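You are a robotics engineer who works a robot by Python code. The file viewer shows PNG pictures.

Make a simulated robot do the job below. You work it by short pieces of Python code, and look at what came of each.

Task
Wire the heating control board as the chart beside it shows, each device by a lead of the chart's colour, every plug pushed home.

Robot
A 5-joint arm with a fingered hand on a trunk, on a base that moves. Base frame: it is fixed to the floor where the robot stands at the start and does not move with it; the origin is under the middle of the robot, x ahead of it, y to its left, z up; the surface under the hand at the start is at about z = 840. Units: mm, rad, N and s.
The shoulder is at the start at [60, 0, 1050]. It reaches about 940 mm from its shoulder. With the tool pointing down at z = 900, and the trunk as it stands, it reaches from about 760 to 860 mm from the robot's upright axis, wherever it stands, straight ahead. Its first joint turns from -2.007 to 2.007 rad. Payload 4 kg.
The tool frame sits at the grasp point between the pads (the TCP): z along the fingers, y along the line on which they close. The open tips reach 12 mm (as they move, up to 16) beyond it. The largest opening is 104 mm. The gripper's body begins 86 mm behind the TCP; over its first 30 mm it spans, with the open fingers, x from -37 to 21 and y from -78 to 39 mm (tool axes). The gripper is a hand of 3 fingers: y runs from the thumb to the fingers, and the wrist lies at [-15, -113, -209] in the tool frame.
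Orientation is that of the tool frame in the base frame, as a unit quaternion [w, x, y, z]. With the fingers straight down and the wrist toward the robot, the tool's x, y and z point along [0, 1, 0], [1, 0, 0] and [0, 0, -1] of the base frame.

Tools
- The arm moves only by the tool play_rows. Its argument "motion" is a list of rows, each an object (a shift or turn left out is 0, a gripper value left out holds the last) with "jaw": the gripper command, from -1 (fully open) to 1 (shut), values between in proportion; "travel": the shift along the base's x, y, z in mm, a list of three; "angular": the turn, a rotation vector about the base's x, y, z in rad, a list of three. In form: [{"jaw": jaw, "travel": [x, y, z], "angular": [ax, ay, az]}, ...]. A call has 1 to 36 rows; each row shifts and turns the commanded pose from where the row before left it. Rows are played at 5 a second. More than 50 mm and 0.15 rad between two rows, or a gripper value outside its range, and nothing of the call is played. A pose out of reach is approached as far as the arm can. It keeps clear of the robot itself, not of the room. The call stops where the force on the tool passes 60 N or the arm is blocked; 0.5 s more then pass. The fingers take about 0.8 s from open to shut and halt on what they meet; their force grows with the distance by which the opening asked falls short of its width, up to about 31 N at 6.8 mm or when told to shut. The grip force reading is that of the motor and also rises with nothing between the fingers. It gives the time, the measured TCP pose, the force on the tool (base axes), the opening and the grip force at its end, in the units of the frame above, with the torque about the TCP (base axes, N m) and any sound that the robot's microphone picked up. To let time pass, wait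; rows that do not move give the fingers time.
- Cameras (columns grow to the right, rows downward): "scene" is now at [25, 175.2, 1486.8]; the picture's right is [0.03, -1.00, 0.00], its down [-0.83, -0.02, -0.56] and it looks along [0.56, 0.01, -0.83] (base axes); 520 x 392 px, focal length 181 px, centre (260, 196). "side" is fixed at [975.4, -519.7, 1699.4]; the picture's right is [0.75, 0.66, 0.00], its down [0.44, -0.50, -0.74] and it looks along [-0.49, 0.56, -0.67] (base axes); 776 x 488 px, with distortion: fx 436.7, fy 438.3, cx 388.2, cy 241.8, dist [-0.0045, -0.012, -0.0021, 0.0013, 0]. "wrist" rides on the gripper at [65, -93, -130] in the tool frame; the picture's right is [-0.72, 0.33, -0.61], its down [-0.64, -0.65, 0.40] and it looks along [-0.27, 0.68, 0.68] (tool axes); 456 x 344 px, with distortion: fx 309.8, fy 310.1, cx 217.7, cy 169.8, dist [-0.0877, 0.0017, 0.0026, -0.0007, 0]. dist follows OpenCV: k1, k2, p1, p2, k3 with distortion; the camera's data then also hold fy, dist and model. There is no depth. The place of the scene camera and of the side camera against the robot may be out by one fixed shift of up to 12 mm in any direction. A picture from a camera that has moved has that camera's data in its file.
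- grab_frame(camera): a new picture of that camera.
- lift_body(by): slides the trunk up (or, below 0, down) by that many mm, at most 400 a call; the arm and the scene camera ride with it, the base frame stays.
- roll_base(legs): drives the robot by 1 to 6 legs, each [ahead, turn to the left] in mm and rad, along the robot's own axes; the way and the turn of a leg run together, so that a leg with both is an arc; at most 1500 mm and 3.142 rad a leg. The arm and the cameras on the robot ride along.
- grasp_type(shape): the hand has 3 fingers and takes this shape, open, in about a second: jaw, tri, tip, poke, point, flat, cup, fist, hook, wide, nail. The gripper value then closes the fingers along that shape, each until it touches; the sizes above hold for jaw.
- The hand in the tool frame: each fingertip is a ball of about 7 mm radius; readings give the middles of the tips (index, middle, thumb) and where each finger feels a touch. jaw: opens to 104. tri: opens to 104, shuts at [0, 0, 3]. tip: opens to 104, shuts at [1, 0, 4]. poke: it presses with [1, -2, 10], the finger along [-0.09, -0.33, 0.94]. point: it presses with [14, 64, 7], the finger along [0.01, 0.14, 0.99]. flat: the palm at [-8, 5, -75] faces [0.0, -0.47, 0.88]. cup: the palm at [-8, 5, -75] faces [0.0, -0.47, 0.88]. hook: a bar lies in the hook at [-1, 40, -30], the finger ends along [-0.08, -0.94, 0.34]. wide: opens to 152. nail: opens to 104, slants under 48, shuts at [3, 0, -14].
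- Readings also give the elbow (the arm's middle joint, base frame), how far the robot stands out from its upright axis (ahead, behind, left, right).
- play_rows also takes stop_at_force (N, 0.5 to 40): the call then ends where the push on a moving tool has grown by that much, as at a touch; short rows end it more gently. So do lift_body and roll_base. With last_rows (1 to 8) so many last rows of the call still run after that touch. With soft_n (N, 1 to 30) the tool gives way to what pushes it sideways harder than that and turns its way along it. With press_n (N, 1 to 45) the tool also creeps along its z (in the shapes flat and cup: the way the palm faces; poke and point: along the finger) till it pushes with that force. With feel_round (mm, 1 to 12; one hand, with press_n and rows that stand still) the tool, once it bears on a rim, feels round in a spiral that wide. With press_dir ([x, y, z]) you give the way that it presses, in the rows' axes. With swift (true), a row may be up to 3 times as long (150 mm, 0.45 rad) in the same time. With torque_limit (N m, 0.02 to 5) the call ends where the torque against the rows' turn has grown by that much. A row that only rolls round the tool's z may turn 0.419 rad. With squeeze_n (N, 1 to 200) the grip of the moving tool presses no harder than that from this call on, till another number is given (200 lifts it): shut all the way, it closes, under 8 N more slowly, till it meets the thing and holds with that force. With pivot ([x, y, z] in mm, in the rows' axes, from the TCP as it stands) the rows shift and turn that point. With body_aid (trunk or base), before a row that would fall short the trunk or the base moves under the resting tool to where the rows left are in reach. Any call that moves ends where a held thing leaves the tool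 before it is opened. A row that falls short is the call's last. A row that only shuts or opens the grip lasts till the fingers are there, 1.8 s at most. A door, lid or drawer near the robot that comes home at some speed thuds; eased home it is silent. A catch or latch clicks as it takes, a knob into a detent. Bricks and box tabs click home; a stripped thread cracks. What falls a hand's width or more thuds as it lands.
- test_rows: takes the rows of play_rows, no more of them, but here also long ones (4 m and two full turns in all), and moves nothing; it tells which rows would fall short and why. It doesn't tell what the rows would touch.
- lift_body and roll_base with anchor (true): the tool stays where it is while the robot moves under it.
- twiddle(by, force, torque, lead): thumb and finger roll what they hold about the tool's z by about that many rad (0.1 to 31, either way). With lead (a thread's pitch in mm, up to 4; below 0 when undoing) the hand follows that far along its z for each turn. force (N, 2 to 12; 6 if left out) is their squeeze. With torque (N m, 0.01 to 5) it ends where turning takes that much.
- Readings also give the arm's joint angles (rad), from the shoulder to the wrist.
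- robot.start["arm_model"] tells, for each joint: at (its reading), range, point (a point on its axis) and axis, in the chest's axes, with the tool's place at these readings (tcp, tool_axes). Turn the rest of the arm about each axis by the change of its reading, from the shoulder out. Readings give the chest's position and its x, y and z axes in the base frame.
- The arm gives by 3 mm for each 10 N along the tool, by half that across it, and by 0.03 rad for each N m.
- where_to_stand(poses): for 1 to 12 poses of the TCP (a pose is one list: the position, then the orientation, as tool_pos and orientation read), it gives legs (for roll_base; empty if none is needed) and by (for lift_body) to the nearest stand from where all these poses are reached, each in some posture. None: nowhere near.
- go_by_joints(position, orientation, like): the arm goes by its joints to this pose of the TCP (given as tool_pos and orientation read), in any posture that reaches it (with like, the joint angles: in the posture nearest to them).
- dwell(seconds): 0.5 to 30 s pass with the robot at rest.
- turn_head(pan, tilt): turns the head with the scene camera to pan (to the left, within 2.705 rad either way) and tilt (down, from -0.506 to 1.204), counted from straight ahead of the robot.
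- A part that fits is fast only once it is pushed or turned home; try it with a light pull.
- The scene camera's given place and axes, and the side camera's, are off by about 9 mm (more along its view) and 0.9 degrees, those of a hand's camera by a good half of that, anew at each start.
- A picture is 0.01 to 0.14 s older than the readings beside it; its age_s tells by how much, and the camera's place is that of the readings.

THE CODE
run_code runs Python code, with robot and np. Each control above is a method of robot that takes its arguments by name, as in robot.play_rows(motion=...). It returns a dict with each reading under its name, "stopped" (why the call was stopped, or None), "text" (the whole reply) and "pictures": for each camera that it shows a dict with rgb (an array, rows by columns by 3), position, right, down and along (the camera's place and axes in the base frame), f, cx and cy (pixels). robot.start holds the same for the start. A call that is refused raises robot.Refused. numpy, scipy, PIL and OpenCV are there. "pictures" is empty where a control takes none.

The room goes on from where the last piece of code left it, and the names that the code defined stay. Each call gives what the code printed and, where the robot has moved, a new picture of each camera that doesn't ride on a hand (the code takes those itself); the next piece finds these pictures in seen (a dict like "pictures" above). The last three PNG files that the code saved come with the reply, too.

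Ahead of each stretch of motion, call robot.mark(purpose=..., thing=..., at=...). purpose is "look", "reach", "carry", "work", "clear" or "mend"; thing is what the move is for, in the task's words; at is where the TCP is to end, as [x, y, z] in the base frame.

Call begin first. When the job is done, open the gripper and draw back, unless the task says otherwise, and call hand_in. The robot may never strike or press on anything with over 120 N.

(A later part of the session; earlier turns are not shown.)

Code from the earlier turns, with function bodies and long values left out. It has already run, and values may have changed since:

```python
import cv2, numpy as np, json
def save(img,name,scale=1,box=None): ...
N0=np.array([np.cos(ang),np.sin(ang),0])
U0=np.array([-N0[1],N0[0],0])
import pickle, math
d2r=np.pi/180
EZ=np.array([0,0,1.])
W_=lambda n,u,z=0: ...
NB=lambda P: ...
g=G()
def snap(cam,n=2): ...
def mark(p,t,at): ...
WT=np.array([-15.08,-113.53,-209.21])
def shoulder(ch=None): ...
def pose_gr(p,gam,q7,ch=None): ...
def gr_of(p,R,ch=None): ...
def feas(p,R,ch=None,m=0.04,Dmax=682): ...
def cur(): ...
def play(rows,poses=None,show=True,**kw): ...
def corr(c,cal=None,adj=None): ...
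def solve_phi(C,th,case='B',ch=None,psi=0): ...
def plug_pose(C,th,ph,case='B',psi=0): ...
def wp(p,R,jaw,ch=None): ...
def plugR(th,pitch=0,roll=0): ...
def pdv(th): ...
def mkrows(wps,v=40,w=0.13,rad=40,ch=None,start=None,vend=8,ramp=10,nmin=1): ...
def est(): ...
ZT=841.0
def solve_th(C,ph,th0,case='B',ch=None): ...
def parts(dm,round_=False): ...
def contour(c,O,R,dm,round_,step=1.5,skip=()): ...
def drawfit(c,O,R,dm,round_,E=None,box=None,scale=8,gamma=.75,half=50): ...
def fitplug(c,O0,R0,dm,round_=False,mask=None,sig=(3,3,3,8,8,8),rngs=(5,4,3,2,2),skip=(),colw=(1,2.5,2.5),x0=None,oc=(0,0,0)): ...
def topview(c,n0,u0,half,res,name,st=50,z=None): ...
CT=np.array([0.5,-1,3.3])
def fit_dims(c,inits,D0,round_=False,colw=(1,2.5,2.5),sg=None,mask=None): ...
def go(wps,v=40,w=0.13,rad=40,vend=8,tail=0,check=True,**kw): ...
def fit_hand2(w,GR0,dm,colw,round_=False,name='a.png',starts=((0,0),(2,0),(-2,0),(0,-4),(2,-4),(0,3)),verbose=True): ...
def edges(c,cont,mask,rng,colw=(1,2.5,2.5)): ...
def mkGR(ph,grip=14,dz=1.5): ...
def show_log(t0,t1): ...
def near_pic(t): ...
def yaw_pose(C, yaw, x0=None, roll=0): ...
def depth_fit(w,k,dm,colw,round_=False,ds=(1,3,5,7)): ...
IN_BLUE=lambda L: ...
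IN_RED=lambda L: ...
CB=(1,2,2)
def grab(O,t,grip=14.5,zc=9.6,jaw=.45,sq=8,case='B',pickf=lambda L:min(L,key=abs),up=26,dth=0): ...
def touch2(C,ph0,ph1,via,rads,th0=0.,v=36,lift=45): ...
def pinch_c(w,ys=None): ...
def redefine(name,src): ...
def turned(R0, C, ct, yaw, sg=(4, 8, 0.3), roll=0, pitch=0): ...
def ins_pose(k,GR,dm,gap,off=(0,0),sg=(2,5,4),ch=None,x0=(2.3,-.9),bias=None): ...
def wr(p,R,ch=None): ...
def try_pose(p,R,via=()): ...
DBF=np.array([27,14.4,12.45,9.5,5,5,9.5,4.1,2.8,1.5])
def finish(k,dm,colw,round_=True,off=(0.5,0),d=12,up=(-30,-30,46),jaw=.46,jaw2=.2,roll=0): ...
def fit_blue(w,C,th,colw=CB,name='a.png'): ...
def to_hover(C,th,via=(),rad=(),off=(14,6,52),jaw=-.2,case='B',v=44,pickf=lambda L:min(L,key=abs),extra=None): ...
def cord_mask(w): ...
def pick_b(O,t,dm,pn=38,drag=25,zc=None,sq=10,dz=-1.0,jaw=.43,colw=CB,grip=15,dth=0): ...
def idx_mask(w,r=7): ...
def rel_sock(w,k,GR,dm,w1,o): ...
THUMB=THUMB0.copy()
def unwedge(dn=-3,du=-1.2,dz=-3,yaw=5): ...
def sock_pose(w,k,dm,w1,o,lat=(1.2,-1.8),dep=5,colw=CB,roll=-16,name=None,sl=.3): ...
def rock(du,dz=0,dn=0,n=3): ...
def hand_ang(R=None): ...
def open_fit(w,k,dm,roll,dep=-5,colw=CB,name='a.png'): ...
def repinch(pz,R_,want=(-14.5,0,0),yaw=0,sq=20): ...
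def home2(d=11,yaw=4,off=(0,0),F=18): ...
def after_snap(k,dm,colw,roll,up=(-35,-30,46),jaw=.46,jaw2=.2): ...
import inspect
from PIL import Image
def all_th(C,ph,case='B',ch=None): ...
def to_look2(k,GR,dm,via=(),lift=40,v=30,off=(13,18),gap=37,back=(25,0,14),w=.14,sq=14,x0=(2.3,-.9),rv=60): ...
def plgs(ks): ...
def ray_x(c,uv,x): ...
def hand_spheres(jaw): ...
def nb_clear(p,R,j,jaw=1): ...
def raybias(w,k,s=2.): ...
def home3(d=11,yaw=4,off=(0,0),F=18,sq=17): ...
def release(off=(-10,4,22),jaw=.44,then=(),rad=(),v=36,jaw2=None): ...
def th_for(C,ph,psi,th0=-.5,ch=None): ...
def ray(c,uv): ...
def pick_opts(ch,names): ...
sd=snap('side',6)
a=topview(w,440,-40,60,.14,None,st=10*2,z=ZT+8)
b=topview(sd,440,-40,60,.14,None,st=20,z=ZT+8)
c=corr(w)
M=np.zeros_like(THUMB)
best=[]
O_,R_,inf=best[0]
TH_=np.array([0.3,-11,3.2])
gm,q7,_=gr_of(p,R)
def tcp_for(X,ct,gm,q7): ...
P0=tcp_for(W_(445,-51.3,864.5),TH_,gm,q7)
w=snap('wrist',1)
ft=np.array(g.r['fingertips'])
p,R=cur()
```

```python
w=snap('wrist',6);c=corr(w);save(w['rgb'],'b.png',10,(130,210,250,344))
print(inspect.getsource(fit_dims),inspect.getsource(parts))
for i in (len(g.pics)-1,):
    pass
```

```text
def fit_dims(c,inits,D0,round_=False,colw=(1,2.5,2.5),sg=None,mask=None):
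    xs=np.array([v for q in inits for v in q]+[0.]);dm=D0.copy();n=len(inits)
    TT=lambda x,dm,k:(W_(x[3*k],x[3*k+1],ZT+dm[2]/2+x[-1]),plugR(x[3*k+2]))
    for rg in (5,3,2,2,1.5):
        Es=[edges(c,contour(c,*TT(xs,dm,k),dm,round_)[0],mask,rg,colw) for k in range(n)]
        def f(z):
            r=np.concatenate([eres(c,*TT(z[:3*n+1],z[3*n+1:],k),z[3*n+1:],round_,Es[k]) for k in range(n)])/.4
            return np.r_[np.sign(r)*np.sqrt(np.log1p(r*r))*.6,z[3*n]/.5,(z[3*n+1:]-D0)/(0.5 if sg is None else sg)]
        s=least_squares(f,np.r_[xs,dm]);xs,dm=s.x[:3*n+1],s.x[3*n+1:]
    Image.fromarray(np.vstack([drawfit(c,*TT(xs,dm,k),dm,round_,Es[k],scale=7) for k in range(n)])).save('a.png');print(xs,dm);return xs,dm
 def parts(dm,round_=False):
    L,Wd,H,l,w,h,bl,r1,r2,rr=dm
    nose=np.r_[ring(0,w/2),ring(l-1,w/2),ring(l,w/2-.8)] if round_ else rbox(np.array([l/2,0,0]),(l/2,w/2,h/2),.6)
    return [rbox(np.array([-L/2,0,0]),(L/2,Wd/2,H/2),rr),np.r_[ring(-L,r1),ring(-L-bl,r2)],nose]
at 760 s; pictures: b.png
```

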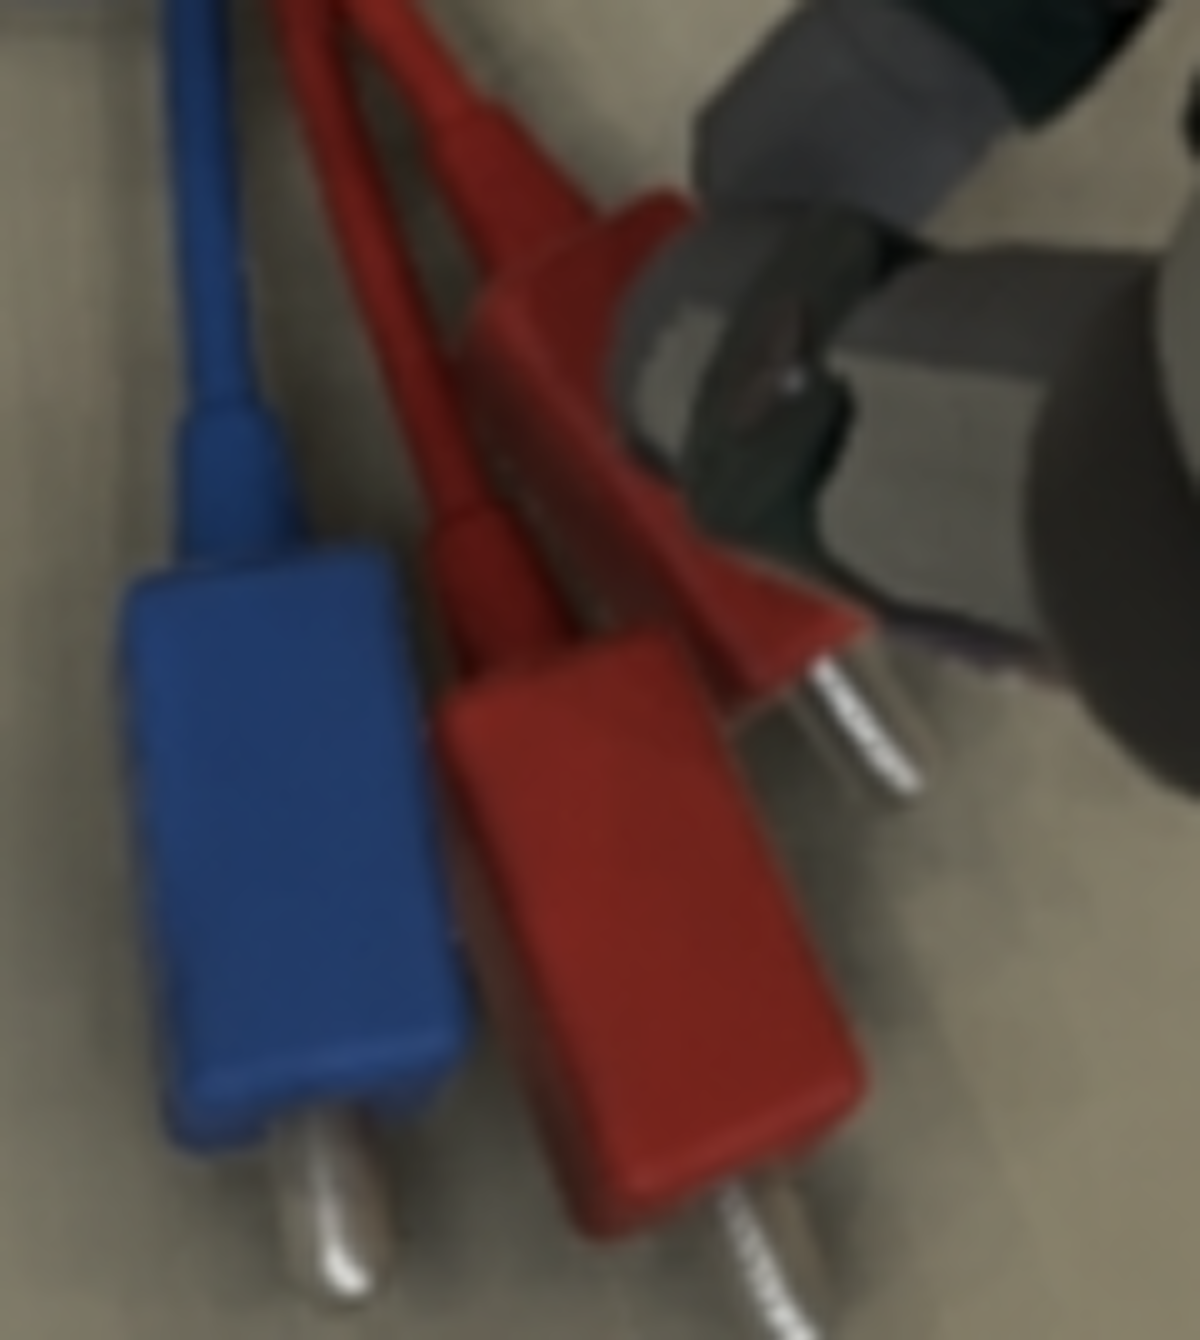

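```python
ft43=np.array([p_['r']['fingertips'] for p_ in g.pics if abs(p_['r']['grip_width']-29)<3 and p_['r']['shape']=='tip']);print(ft43[-3:])
TH_=np.array([0.2,-22,3.0]);p,R=est();gm,q7,_=gr_of(p,R);err=cur()[0]-p
P0=tcp_for(W_(445,-51.3,864),TH_,gm,q7)-err*.5
go([(P0,gm,q7,.43)],v=8,vend=3,tail=2)
ft=np.array(g.r['fingertips']);p,R=cur();print(ft,[NB(p+R@x).round(1) for x in ft])
```

```text
[[[  0.1  21.9   3. ]
  [ -9.   -3.5 -47.4]
  [ -0.3 -24.7   3.1]]

 [[  0.   21.    4.4]
  [ -9.4  -3.9 -49. ]
  [  0.6 -20.5   3.5]]

 [[  0.1  20.3   4. ]
  [ -9.1  -3.8 -50.2]
  [  0.7 -20.3   2.2]]]
t 761.4 stop: None | tcp nuz [467.1 -52.2 866. ] F nuz [ 0.2 -0.8  0.5] w 29.2 gf 0.0 | base [  98.3 -228.9 1294. ] -63.3 q [-1.614  1.133  2.279 -1.018  0.654]
   >> mean force: [-0.13, -0.37, 0.13] | touch: [-, -, [-4.4, -24.0, 11.2]] | joints allow a turn about the tool's z of: [0.0, 0.0]
   err nuz [-0.1  0.8 -0.2] rot [-0.18  0.07  0.01]
[[ -0.1  22.3   5. ]
 [ -8.8  -3.6 -47.5]
 [ -0.6 -22.9   3.1]] [array([489.3, -50.2, 861.2]), array([463.9, -79.8, 905.7]), array([444.1, -51.5, 863.2])]
at 761 s; pictures: scene, side
```

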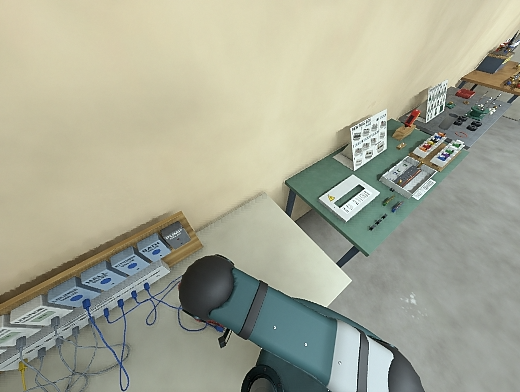

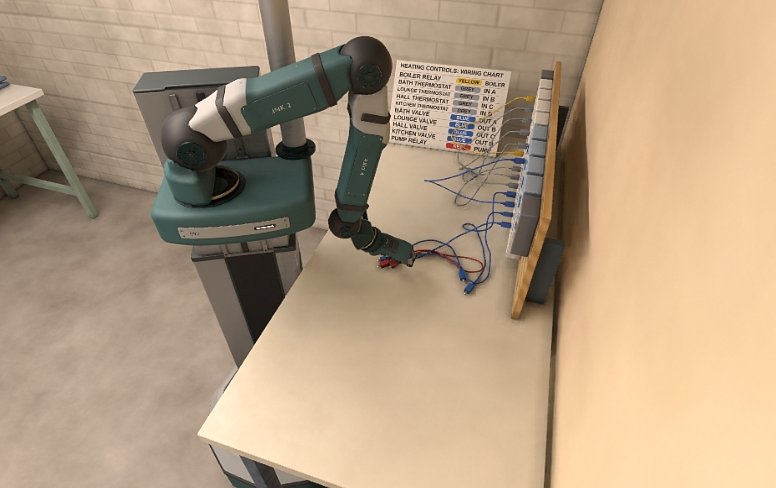

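```python
p,R=est();gm,q7,_=gr_of(p,R);X0=W_(444.1,-51.5,0);PV=W_(477,-8,0);rr=np.linalg.norm(X0-PV);a0=math.atan2((X0-PV)@U0,(X0-PV)@N0)
wps=[(p+PV+rr*pdv(a)-X0-EZ*.8,gm,q7,.43) for a in np.linspace(a0,-88*d2r,5)[1:]]
rows,poses=mkrows(wps,6,.1,5,vend=4,ramp=4,start=est());rows=[{'jaw':.43,'travel':[0,0,-.7]}]+rows;print(len(rows))
mark('work',g.thing,wps[-1][0])
r=play(rows,press_n=1.6,press_dir=[0,0,-1]);g.cmd=None
w=snap('wrist',2);save(w['rgb'],'b.png',3)
```

```text
8
t 763.5 stop: None | tcp nuz [501.9 -63.3 864.7] F nuz [-0.1  0.2  0.3] w 30.2 gf 0.0 | base [  98.4 -228.9 1293.9] -63.3 q [-1.553  1.131  2.213 -0.953  0.654]
   >> joints allow a turn about the tool's z of: [0.0, 0.0]
at 763 s; pictures: scene, side, b.png
```

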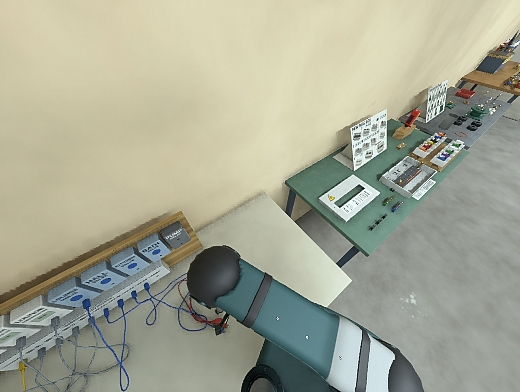

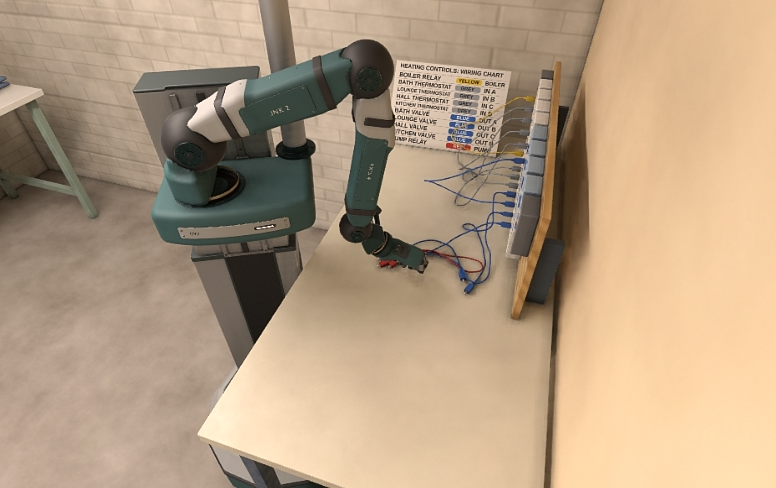

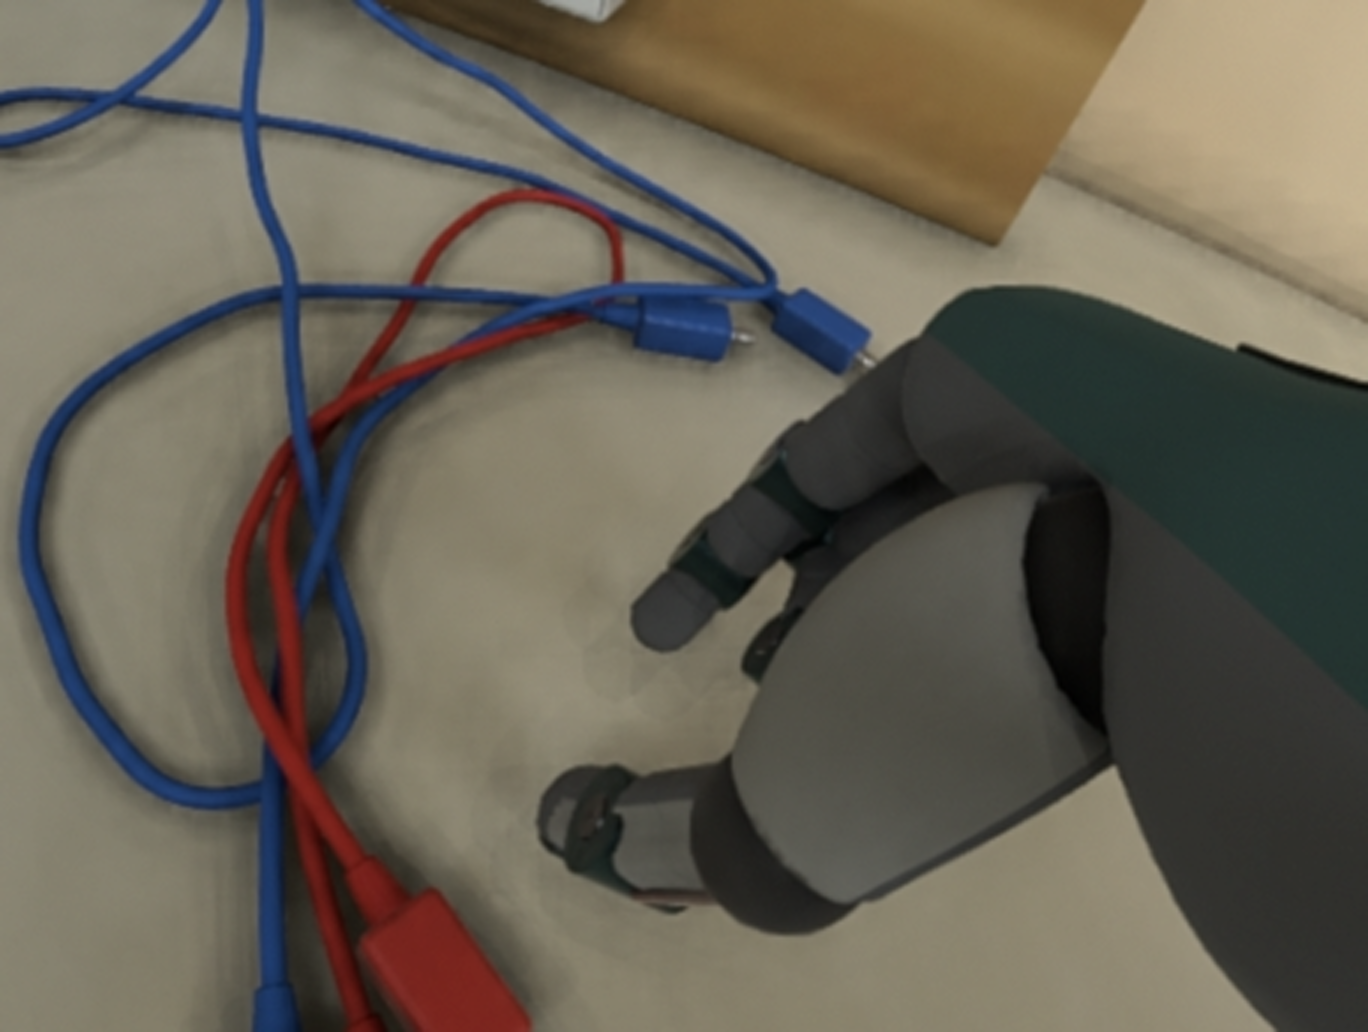

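```python
print(r['text']);c=corr(w)
R0=plugR(-118*d2r,-8*d2r,0);O0=W_(457,-39,ZT+10)+R0[:,0]*27
O_,R_,inf=fitplug(c,O0,R0,DBF,True,None,sig=(4,4,2,15,6,6),colw=CB,rngs=(8,6,4,3,2),skip=(2,),oc=(-27,0,0))
print('front',NB(O_).round(1),'rear',NB(O_-R_[:,0]*27).round(1),'th %.1f pitch %.1f roll %.1f'%(math.atan2(R_[:,0]@U0,R_[:,0]@N0)/d2r,math.asin(R_[2,0])/d2r,math.atan2(R_[2,1],R_[2,2])/d2r),'rms %.2f n %d'%(inf['rms'],inf['n']))
wprev=[p_ for p_ in g.pics if p_['cam']=='wrist'][-2];cp=corr(wprev)
a=topview(wprev,445,-45,45,.1,None,st=10,z=ZT+12);b=topview(w,445,-45,45,.1,None,st=10,z=ZT+12);Image.fromarray(np.hstack([a,b])).save('a.png')
for nm,n_,u_,th,ins in (('R1',416,-65,-132,IN_RED),('A1',409,-47,-143,IN_BLUE)):
    g.inside=ins;O2_,R2_,inf=fitplug(cp,W_(n_,u_,ZT+6.3),plugR(th*d2r),DBF,True,None,sig=(4,4,.5,4,2,6),colw=CB,rngs=(8,6,4,3,2),skip=(2,),oc=(-13,0,0))
    print(nm,'front',NB(O2_).round(1),'rear',NB(O2_-R2_[:,0]*27).round(1),'th %.1f'%(math.atan2(R2_[:,0]@U0,R2_[:,0]@N0)/d2r),'rms %.2f n %d'%(inf['rms'],inf['n']))
g.inside=IN_RED
```

```text
time_s: 763.5
tool_pos: [483.7, 148.0, 864.7]
orientation: [-0.178, 0.554, 0.805, 0.117]
contact_force: [-0.2, 0.1, 0.3]
torque: [0.02, -0.02, 0.0]
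grip_width: 30.2
gripper_force: 0.0
shape: tip
fingertips: [[-0.1, 22.3, 5.0], [-8.8, -3.6, -47.5], [-0.3, -23.6, 2.9]]
joint angles: [-1.553, 1.131, 0.0, 2.213, 0.0, -0.953, 0.654]
elbow: [436.8, 41.9, 1404.1]
joints allow a turn about the tool's z of: [0.0, 0.0]
trunk travel left (down, up): [-806.0, 184.0]
robot x, y, heading: [182.6, -168.7, -0.681]
stands out: [286.0, 286.0, 476.0, 326.0]
chest position: [183.6, -168.4, 1293.9]
chest axes: [[0.7758, -0.631, 0.0], [0.631, 0.7758, -0.0003], [0.0002, 0.0002, 1.0]]
head pan, tilt: [0.45, 0.902]
front [442.2 -61.2 845.5] rear [454.9 -38.1 851.1] th -118.7 pitch -12.2 roll 4.9 rms 0.33 n 91
R1 front [413.9 -68.4 846.9] rear [432.1 -48.5 847.1] th -132.5 rms 0.45 n 104
A1 front [408.  -48.3 847.3] rear [429.9 -32.6 847.2] th -144.3 rms 0.37 n 107
at 763 s; pictures: a.png
```

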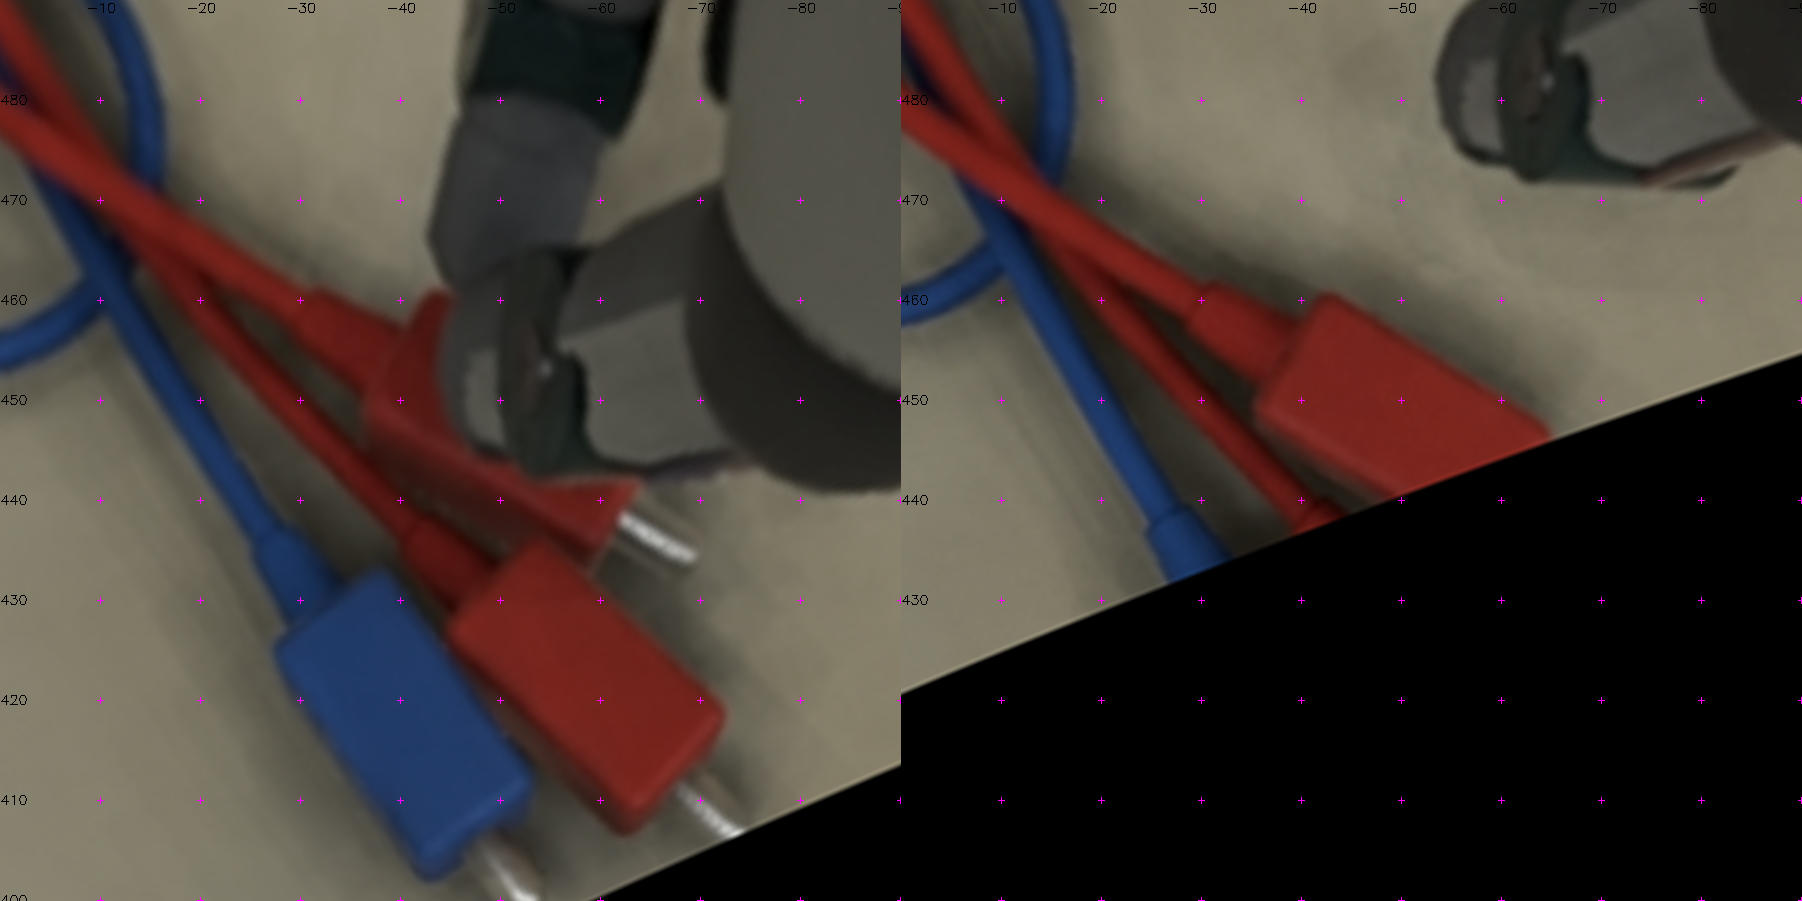

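```python
TH_=np.array([-.4,-23.2,3.0]);p,R=cur();gm,q7,_=gr_of(p,R);g.cmd=None
f=lambda n_,u_,z_:(tcp_for(W_(n_,u_,z_),TH_,gm,q7),gm,q7,.43)
mark('mend',g.thing,f(470,-51,859)[0])
go([f(474,-60,869),f(437,-41.5,869),f(436.3,-41.2,860.3)],v=14,rad=5,vend=2)
ft=np.array(g.r['fingertips']);p,R=cur();print(ft,[NB(p+R@x).round(1) for x in ft],g.r.get('touch'))
w=snap('wrist',1);save(w['rgb'],'b.png',8,(110,190,260,330))
```

```text
t 764.8 stop: None | tcp nuz [459.7 -40.2 864.3] F nuz [-0.9  0.1  1.9] w 30.3 gf 0.1 | base [  98.3 -228.9 1294. ] -63.3 q [-1.648  1.145  2.272 -1.026  0.654]
   >> touch: [-, -, [1.1, -26.0, 12.2]] | joints allow a turn about the tool's z of: [0.0, 0.0]
   err nuz [0.2 1.  1.3] rot [ 0.2  -0.03 -0.2 ]
[[ -0.1  22.3   5. ]
 [ -8.8  -3.6 -47.5]
 [ -0.8 -22.5   3.2]] [array([481.9, -37.5, 859.6]), array([457.4, -68.1, 903.8]), array([437.2, -40.4, 861.2])] [None, None, [1.1, -26.0, 12.2]]
at 765 s; pictures: scene, side, b.png
```

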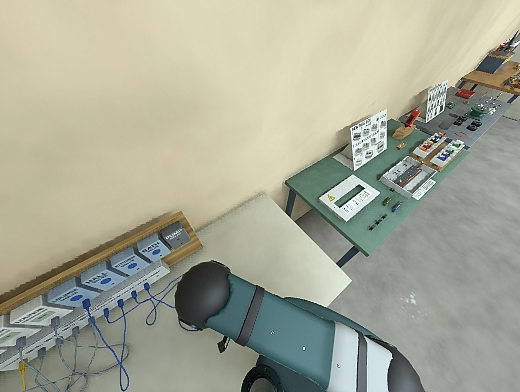

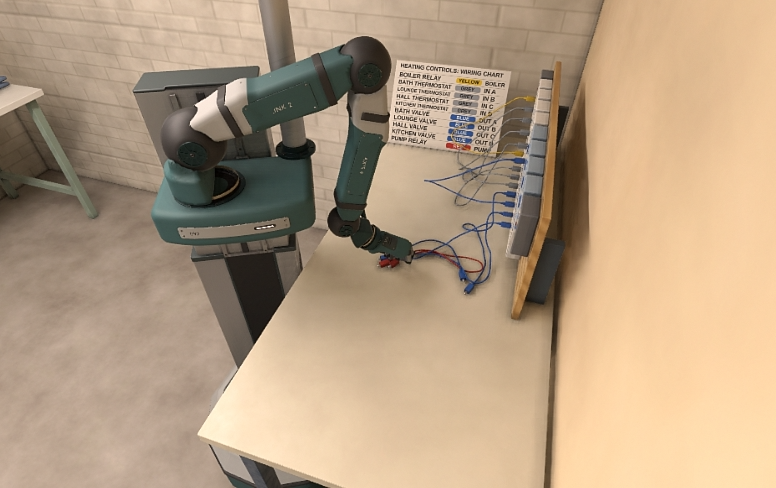

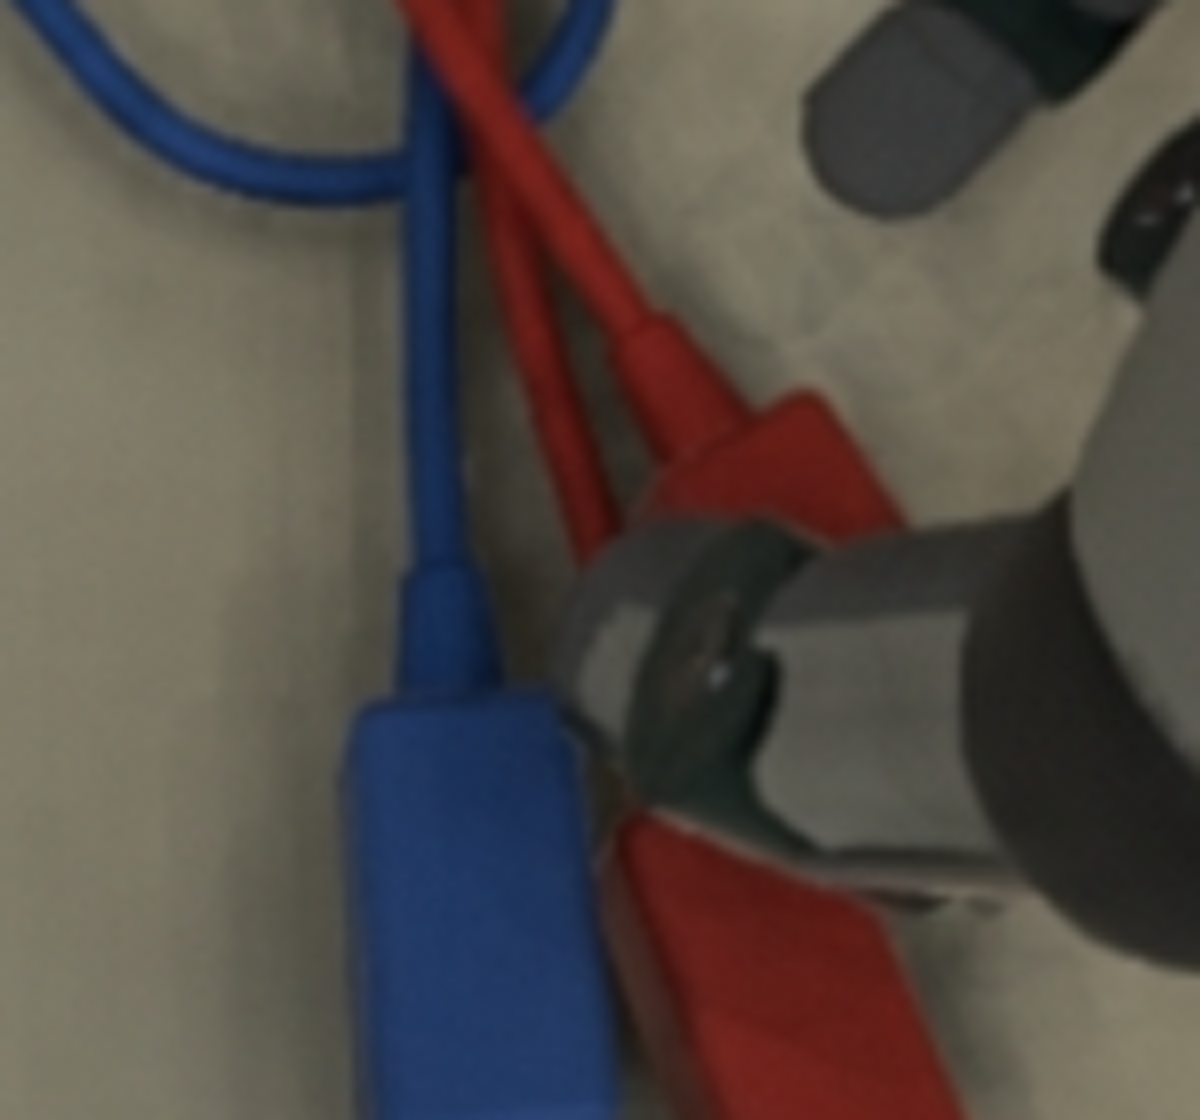

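```python
mark('work',g.thing,f(466,-51,860)[0])
go([f(441,-43.6,860.4),f(451,-48,859.6),f(462,-51.5,859),f(470,-52.5,858.8)],v=8,rad=5,vend=3)
ft=np.array(g.r['fingertips']);p,R=cur();print(ft,[NB(p+R@x).round(1) for x in ft],g.r.get('touch'))
w=snap('wrist',2);save(w['rgb'],'b.png',6,(60,150,290,344))
```

```text
t 766.4 stop: None | tcp nuz [494.5 -54.1 860.5] F nuz [-0.5 -0.1  0.7] w 30.3 gf 0.1 | base [  98.3 -228.9 1293.9] -63.3 q [-1.58   1.143  2.211 -0.962  0.651]
   >> touch: [-, -, [-2.0, -18.0, 7.2]] | joints allow a turn about the tool's z of: [0.0, 0.0]
   err nuz [ 1.3 -0.1 -1. ] rot [-0.06  0.02 -0.  ]
[[ -0.1  22.3   5. ]
 [ -8.8  -3.6 -47.5]
 [ -0.8 -22.5   3.2]] [array([516.8, -52.8, 855.7]), array([490.4, -81.6, 900.2]), array([472. , -52.9, 857.4])] [None, None, [-2.0, -18.0, 7.2]]
at 767 s; pictures: scene, side, b.png
```

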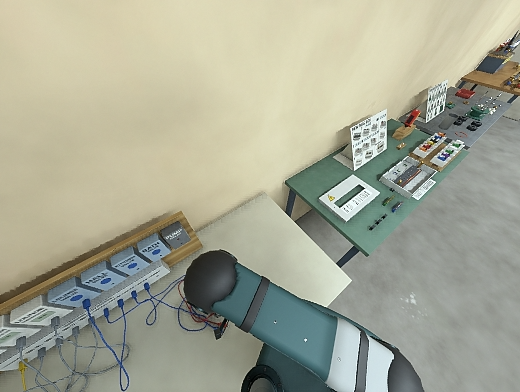

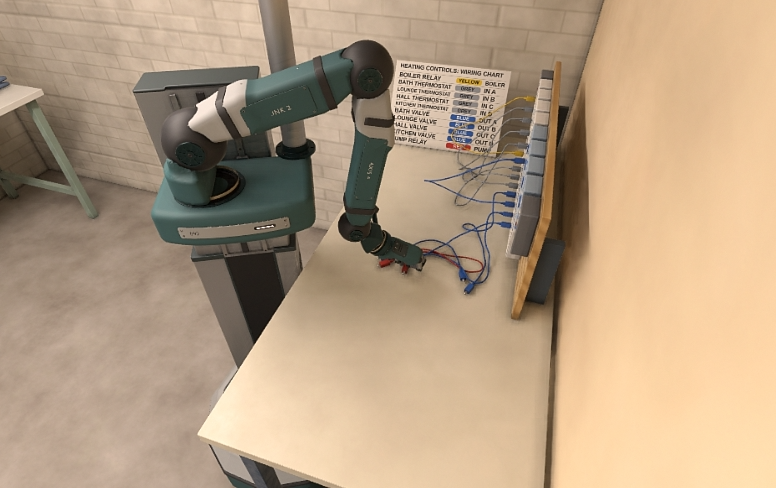

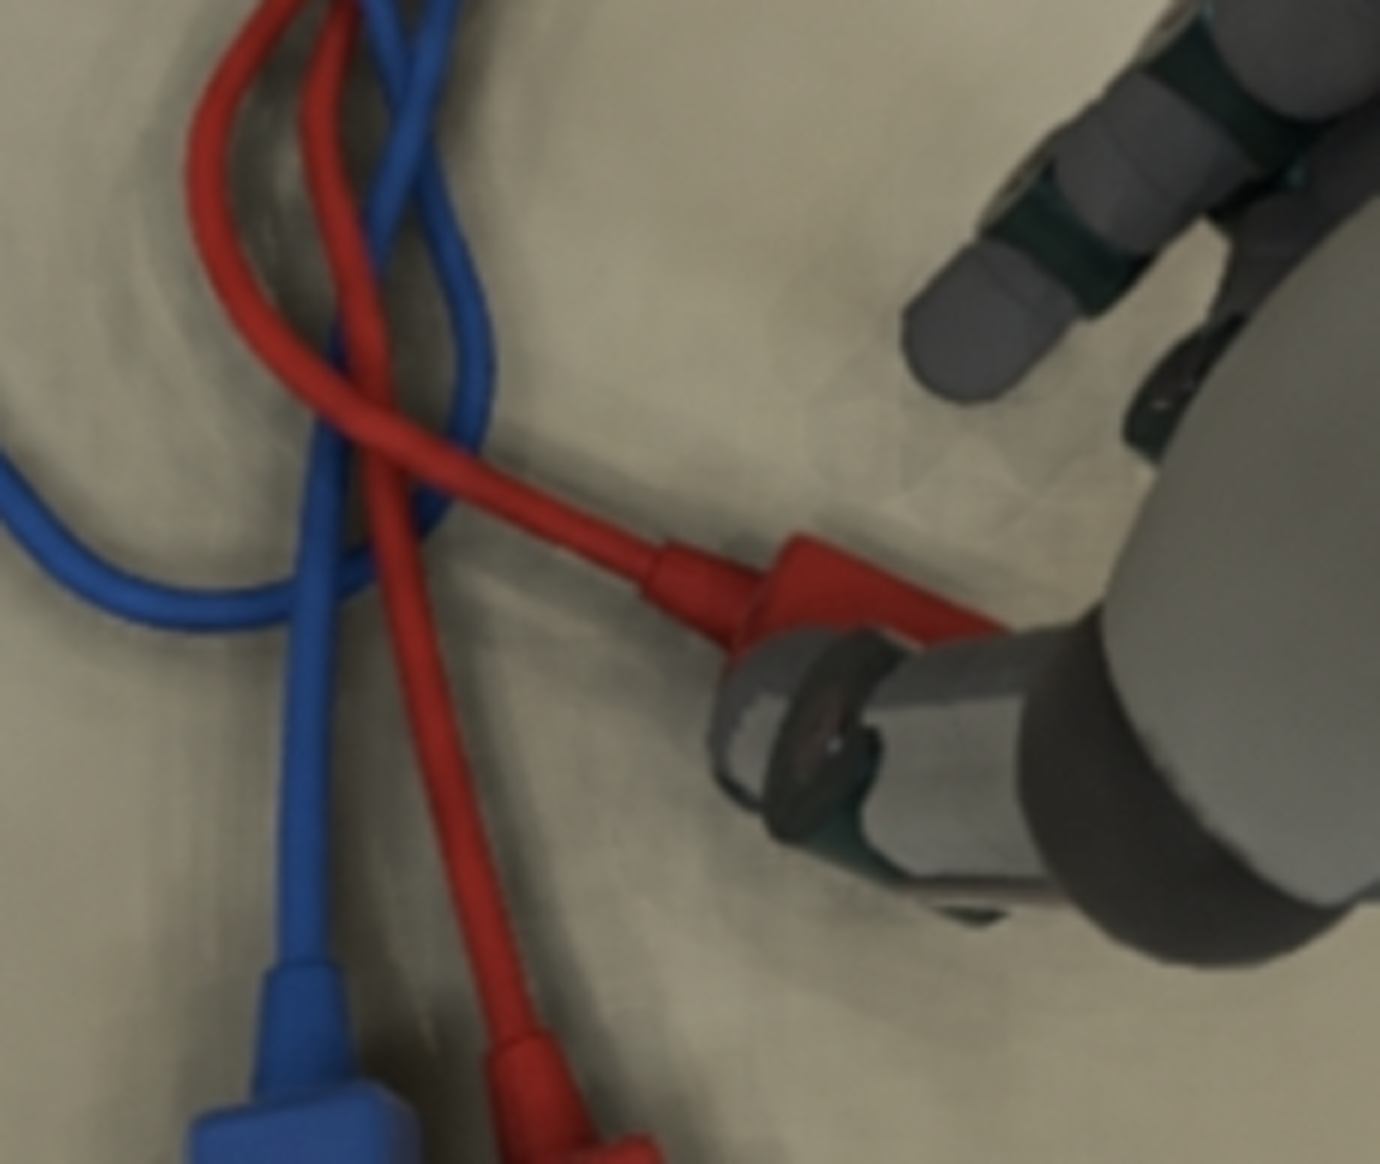

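```python
c=corr(w);M=np.zeros_like(THUMB);cv2.fillPoly(M,[np.array([[176,275],[180,260],[192,252],[206,252],[214,256],[230,252],[245,240],[300,240],[300,344],[176,344]])],1)
for th0,pt,rl in ((-86,-6,0),(-90,-10,0),(-82,-3,10)):
    R0=plugR(th0*d2r,pt*d2r,rl*d2r);O0=W_(484,-45,ZT+9)+R0[:,0]*27
    O_,R_,inf=fitplug(c,O0,R0,DBF,True,M,sig=(4,4,2,15,6,6),colw=CB,rngs=(10,8,6,4,3,2),skip=(2,),oc=(-27,0,0))
    print('front',NB(O_).round(1),'rear',NB(O_-R_[:,0]*27).round(1),'th %.1f pitch %.1f roll %.1f'%(math.atan2(R_[:,0]@U0,R_[:,0]@N0)/d2r,math.asin(R_[2,0])/d2r,math.atan2(R_[2,1],R_[2,2])/d2r),'rms %.2f n %d'%(inf['rms'],inf['n']))
    if th0==-86: Ob,Rb_,infb=O_,R_,inf
Image.fromarray(drawfit(c,Ob,Rb_,DBF,True,infb['E'])).save('a.png')
```

```text
front [482.8 -70.9 844.5] rear [481.8 -44.2 848.7] th -87.7 pitch -9.0 roll -1.8 rms 0.17 n 47
front [482.8 -70.8 844.4] rear [481.7 -44.2 848.9] th -87.6 pitch -9.5 roll -3.4 rms 0.18 n 47
front [482.8 -71.1 845.8] rear [482.  -44.3 848.5] th -88.3 pitch -5.9 roll 9.9 rms 0.20 n 47
at 767 s; pictures: a.png
```

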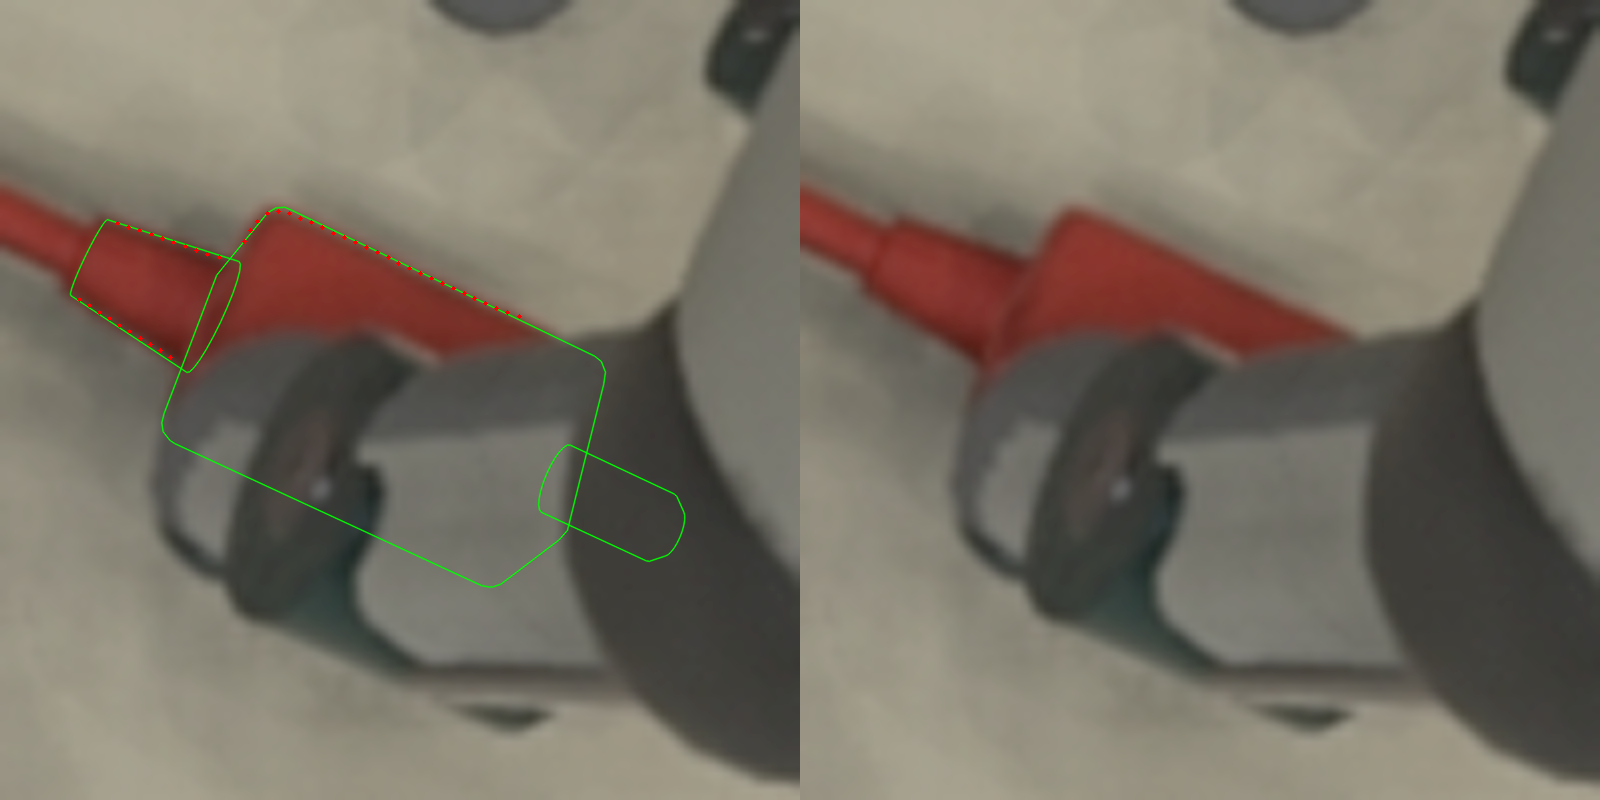

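```python
dm=DBF;t=-89*d2r;C=W_(481.5,-55.4,ZT+8.9);ph=min(solve_phi(C,t),key=abs);p1,R1=plug_pose(C,t,ph);print(ph/d2r)
p,R=est();mark('reach',g.thing,p1)
go([wp(p1+EZ*6+N0*3,R1,.43),wp(p1,R1,.43)],v=7,rad=3,vend=2)
w=snap('wrist',2);c=corr(w);M=np.zeros_like(THUMB);cv2.fillPoly(M,[np.array([[176,275],[180,260],[192,252],[206,252],[214,256],[230,252],[245,240],[300,240],[300,344],[176,344]])],1)
R0=plugR(-90*d2r,-4*d2r,0);O0=W_(481,-44,ZT+8)+R0[:,0]*27
O_,R_,inf=fitplug(c,O0,R0,DBF,True,M,sig=(4,4,1,8,6,4),colw=CB,rngs=(12,10,8,6,4,3,2),skip=(2,),oc=(-27,0,0))
print('front',NB(O_).round(1),'rear',NB(O_-R_[:,0]*27).round(1),'th %.1f pitch %.1f roll %.1f'%(math.atan2(R_[:,0]@U0,R_[:,0]@N0)/d2r,math.asin(R_[2,0])/d2r,math.atan2(R_[2,1],R_[2,2])/d2r),'rms %.2f n %d'%(inf['rms'],inf['n']))
Image.fromarray(drawfit(c,O_,R_,DBF,True,inf['E'])).save('a.png');p,R=cur();print('pinch in plug',(R_.T@(p+R@CT-O_)).round(1))
```

```text
-22.42978791301154
t 767.8 stop: None | tcp nuz [481.3 -56.6 852.8] F nuz [ 0.9 -0.7  1.7] w 29.3 gf 0.0 | base [  98.2 -229.  1294. ] -63.3 q [-1.588  1.162  2.222 -0.981  0.6  ]
   >> touch: [-, -, [-6.5, -23.5, 11.0]] | joints allow a turn about the tool's z of: [0.0, 0.0]
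   err nuz [-1.2  0.5  0. ] rot [-0.11  0.13 -0.13]
front [473.4 -70.8 844.6] rear [474.9 -44.2 848.6] th -93.3 pitch -8.5 roll -0.2 rms 0.13 n 72
pinch in plug [-16.9   5.9   2.9]
at 768 s; pictures: scene, side, a.png
```

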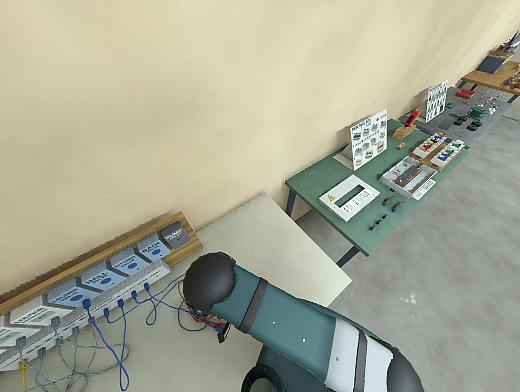

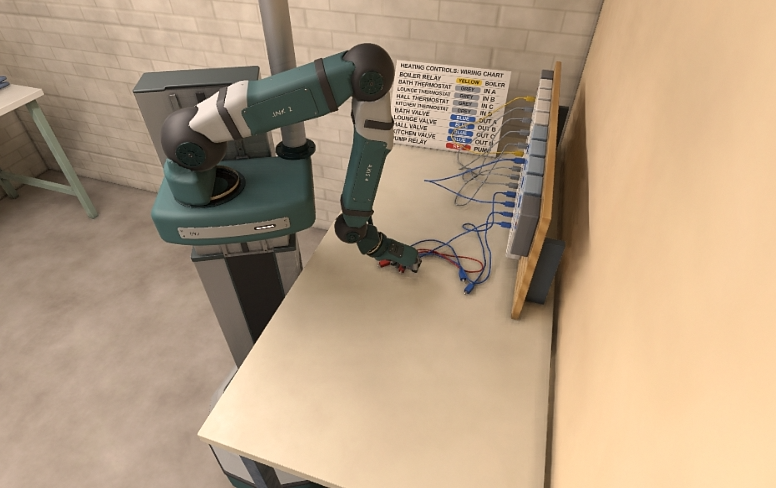

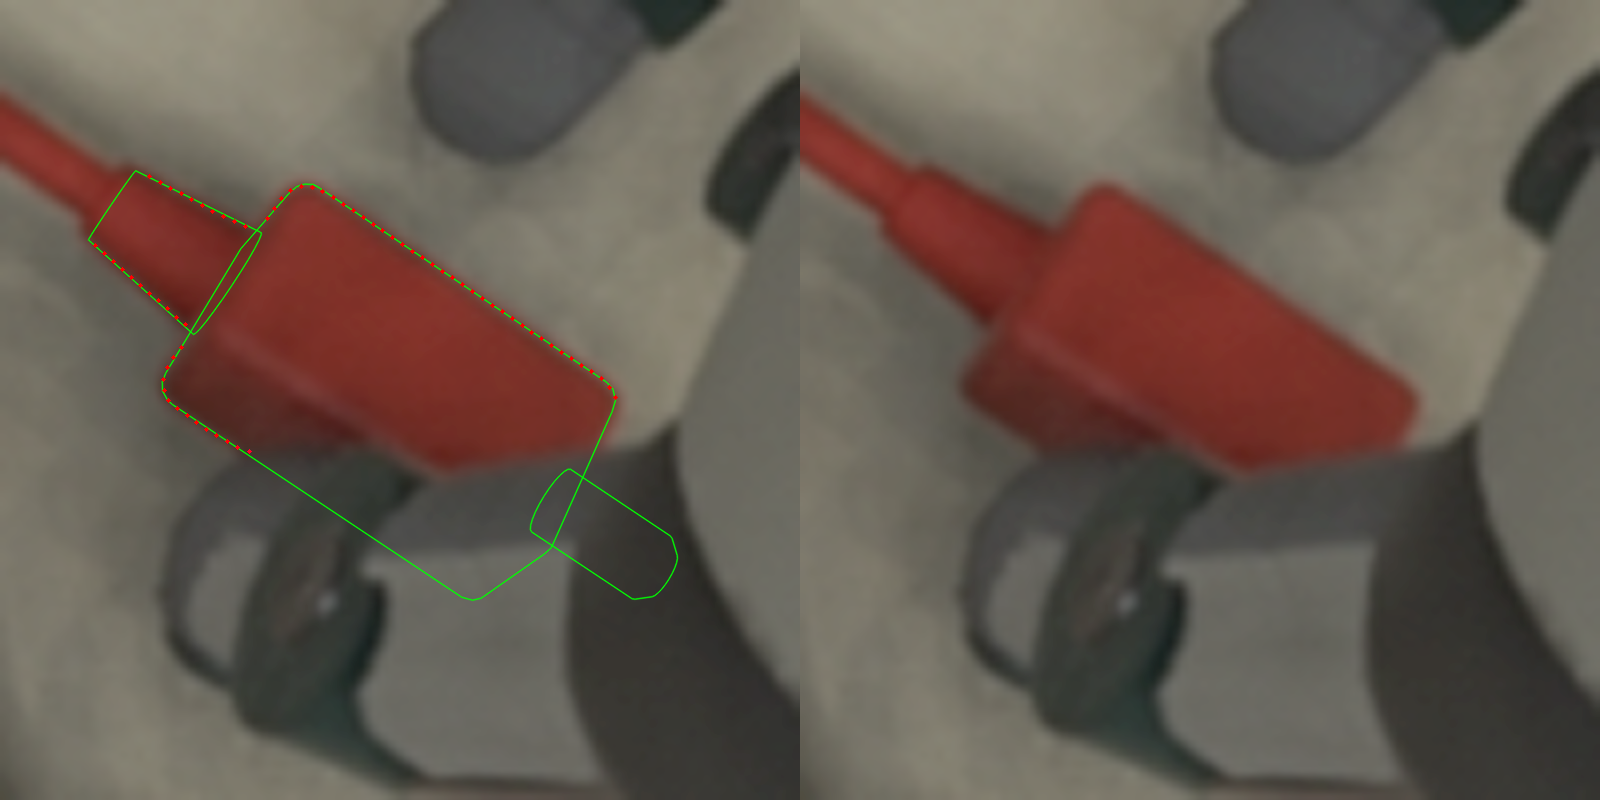

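```python
play([{'jaw':1}],squeeze_n=10)
w=snap('wrist',1);GR=fit_hand2(w,mkGR(ph,16,2.),dm,CB,True,name='c.png',starts=((0,0),(0,3),(0,8),(2,0),(-2,0)));print(g.r['fingertips'])
C0=cur()[0]+cur()[1]@CT;print(NB(C0))
wps=[];t_=t
for s in np.linspace(0,1,8)[1:]:
    ph_=ph+(41*d2r-ph)*s;Cs=W_(481.5,-55.4,ZT+8.9)+W_(38,-6,0)*s+EZ*(-1.2*min(1,s*1.5));t_=solve_th(Cs,ph_,t_);pp,RR=plug_pose(Cs,t_,ph_);wps.append(wp(pp,RR,1))
    print(round(ph_/d2r),round(t_/d2r),feas(pp,RR),int(np.linalg.norm((pp+RR@WT-shoulder())[:2])),end=' | ')
```

```text
t 770.2 stop: None | tcp nuz [481.4 -56.4 852.6] F nuz [ 0.2 -0.3  1.3] w 10.1 gf 4.5 | base [  98.4 -229.  1293.9] -63.3 q [-1.588  1.162  2.222 -0.981  0.6  ]
   >> mean force: [-0.45, -0.46, 1.96] | touch: [[1.4, 6.8, 3.7], -, [0.6, -10.1, 4.3]] | joints allow a turn about the tool's z of: [0.0, 0.0]
pinch in plug [-15.5  -0.4   1. ] phi -20.4 yaw -3.0 roll -1.5 rms 0.16 n 67 scores [np.float64(0.9), np.float64(0.9), np.float64(0.9), np.float64(0.9), np.float64(0.9)] tips [[-22.9, -2.6, -4.1], [-23.4, -1.7, -2.8], [-22.9, -2.7, -4.1]]
[[0.2, 10.2, 4.1], [-8.1, -4.1, -53.3], [1.5, -14.6, 2.7]]
[480.351 -54.745 849.74 ]
-13 -79 True 299 | -4 -67 True 315 | 5 -54 True 322 | 14 -42 True 321 | 23 -31 True 312 | 32 -23 True 298 | 41 -17 True 282 |
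at 770 s; pictures: scene, side, c.png
```

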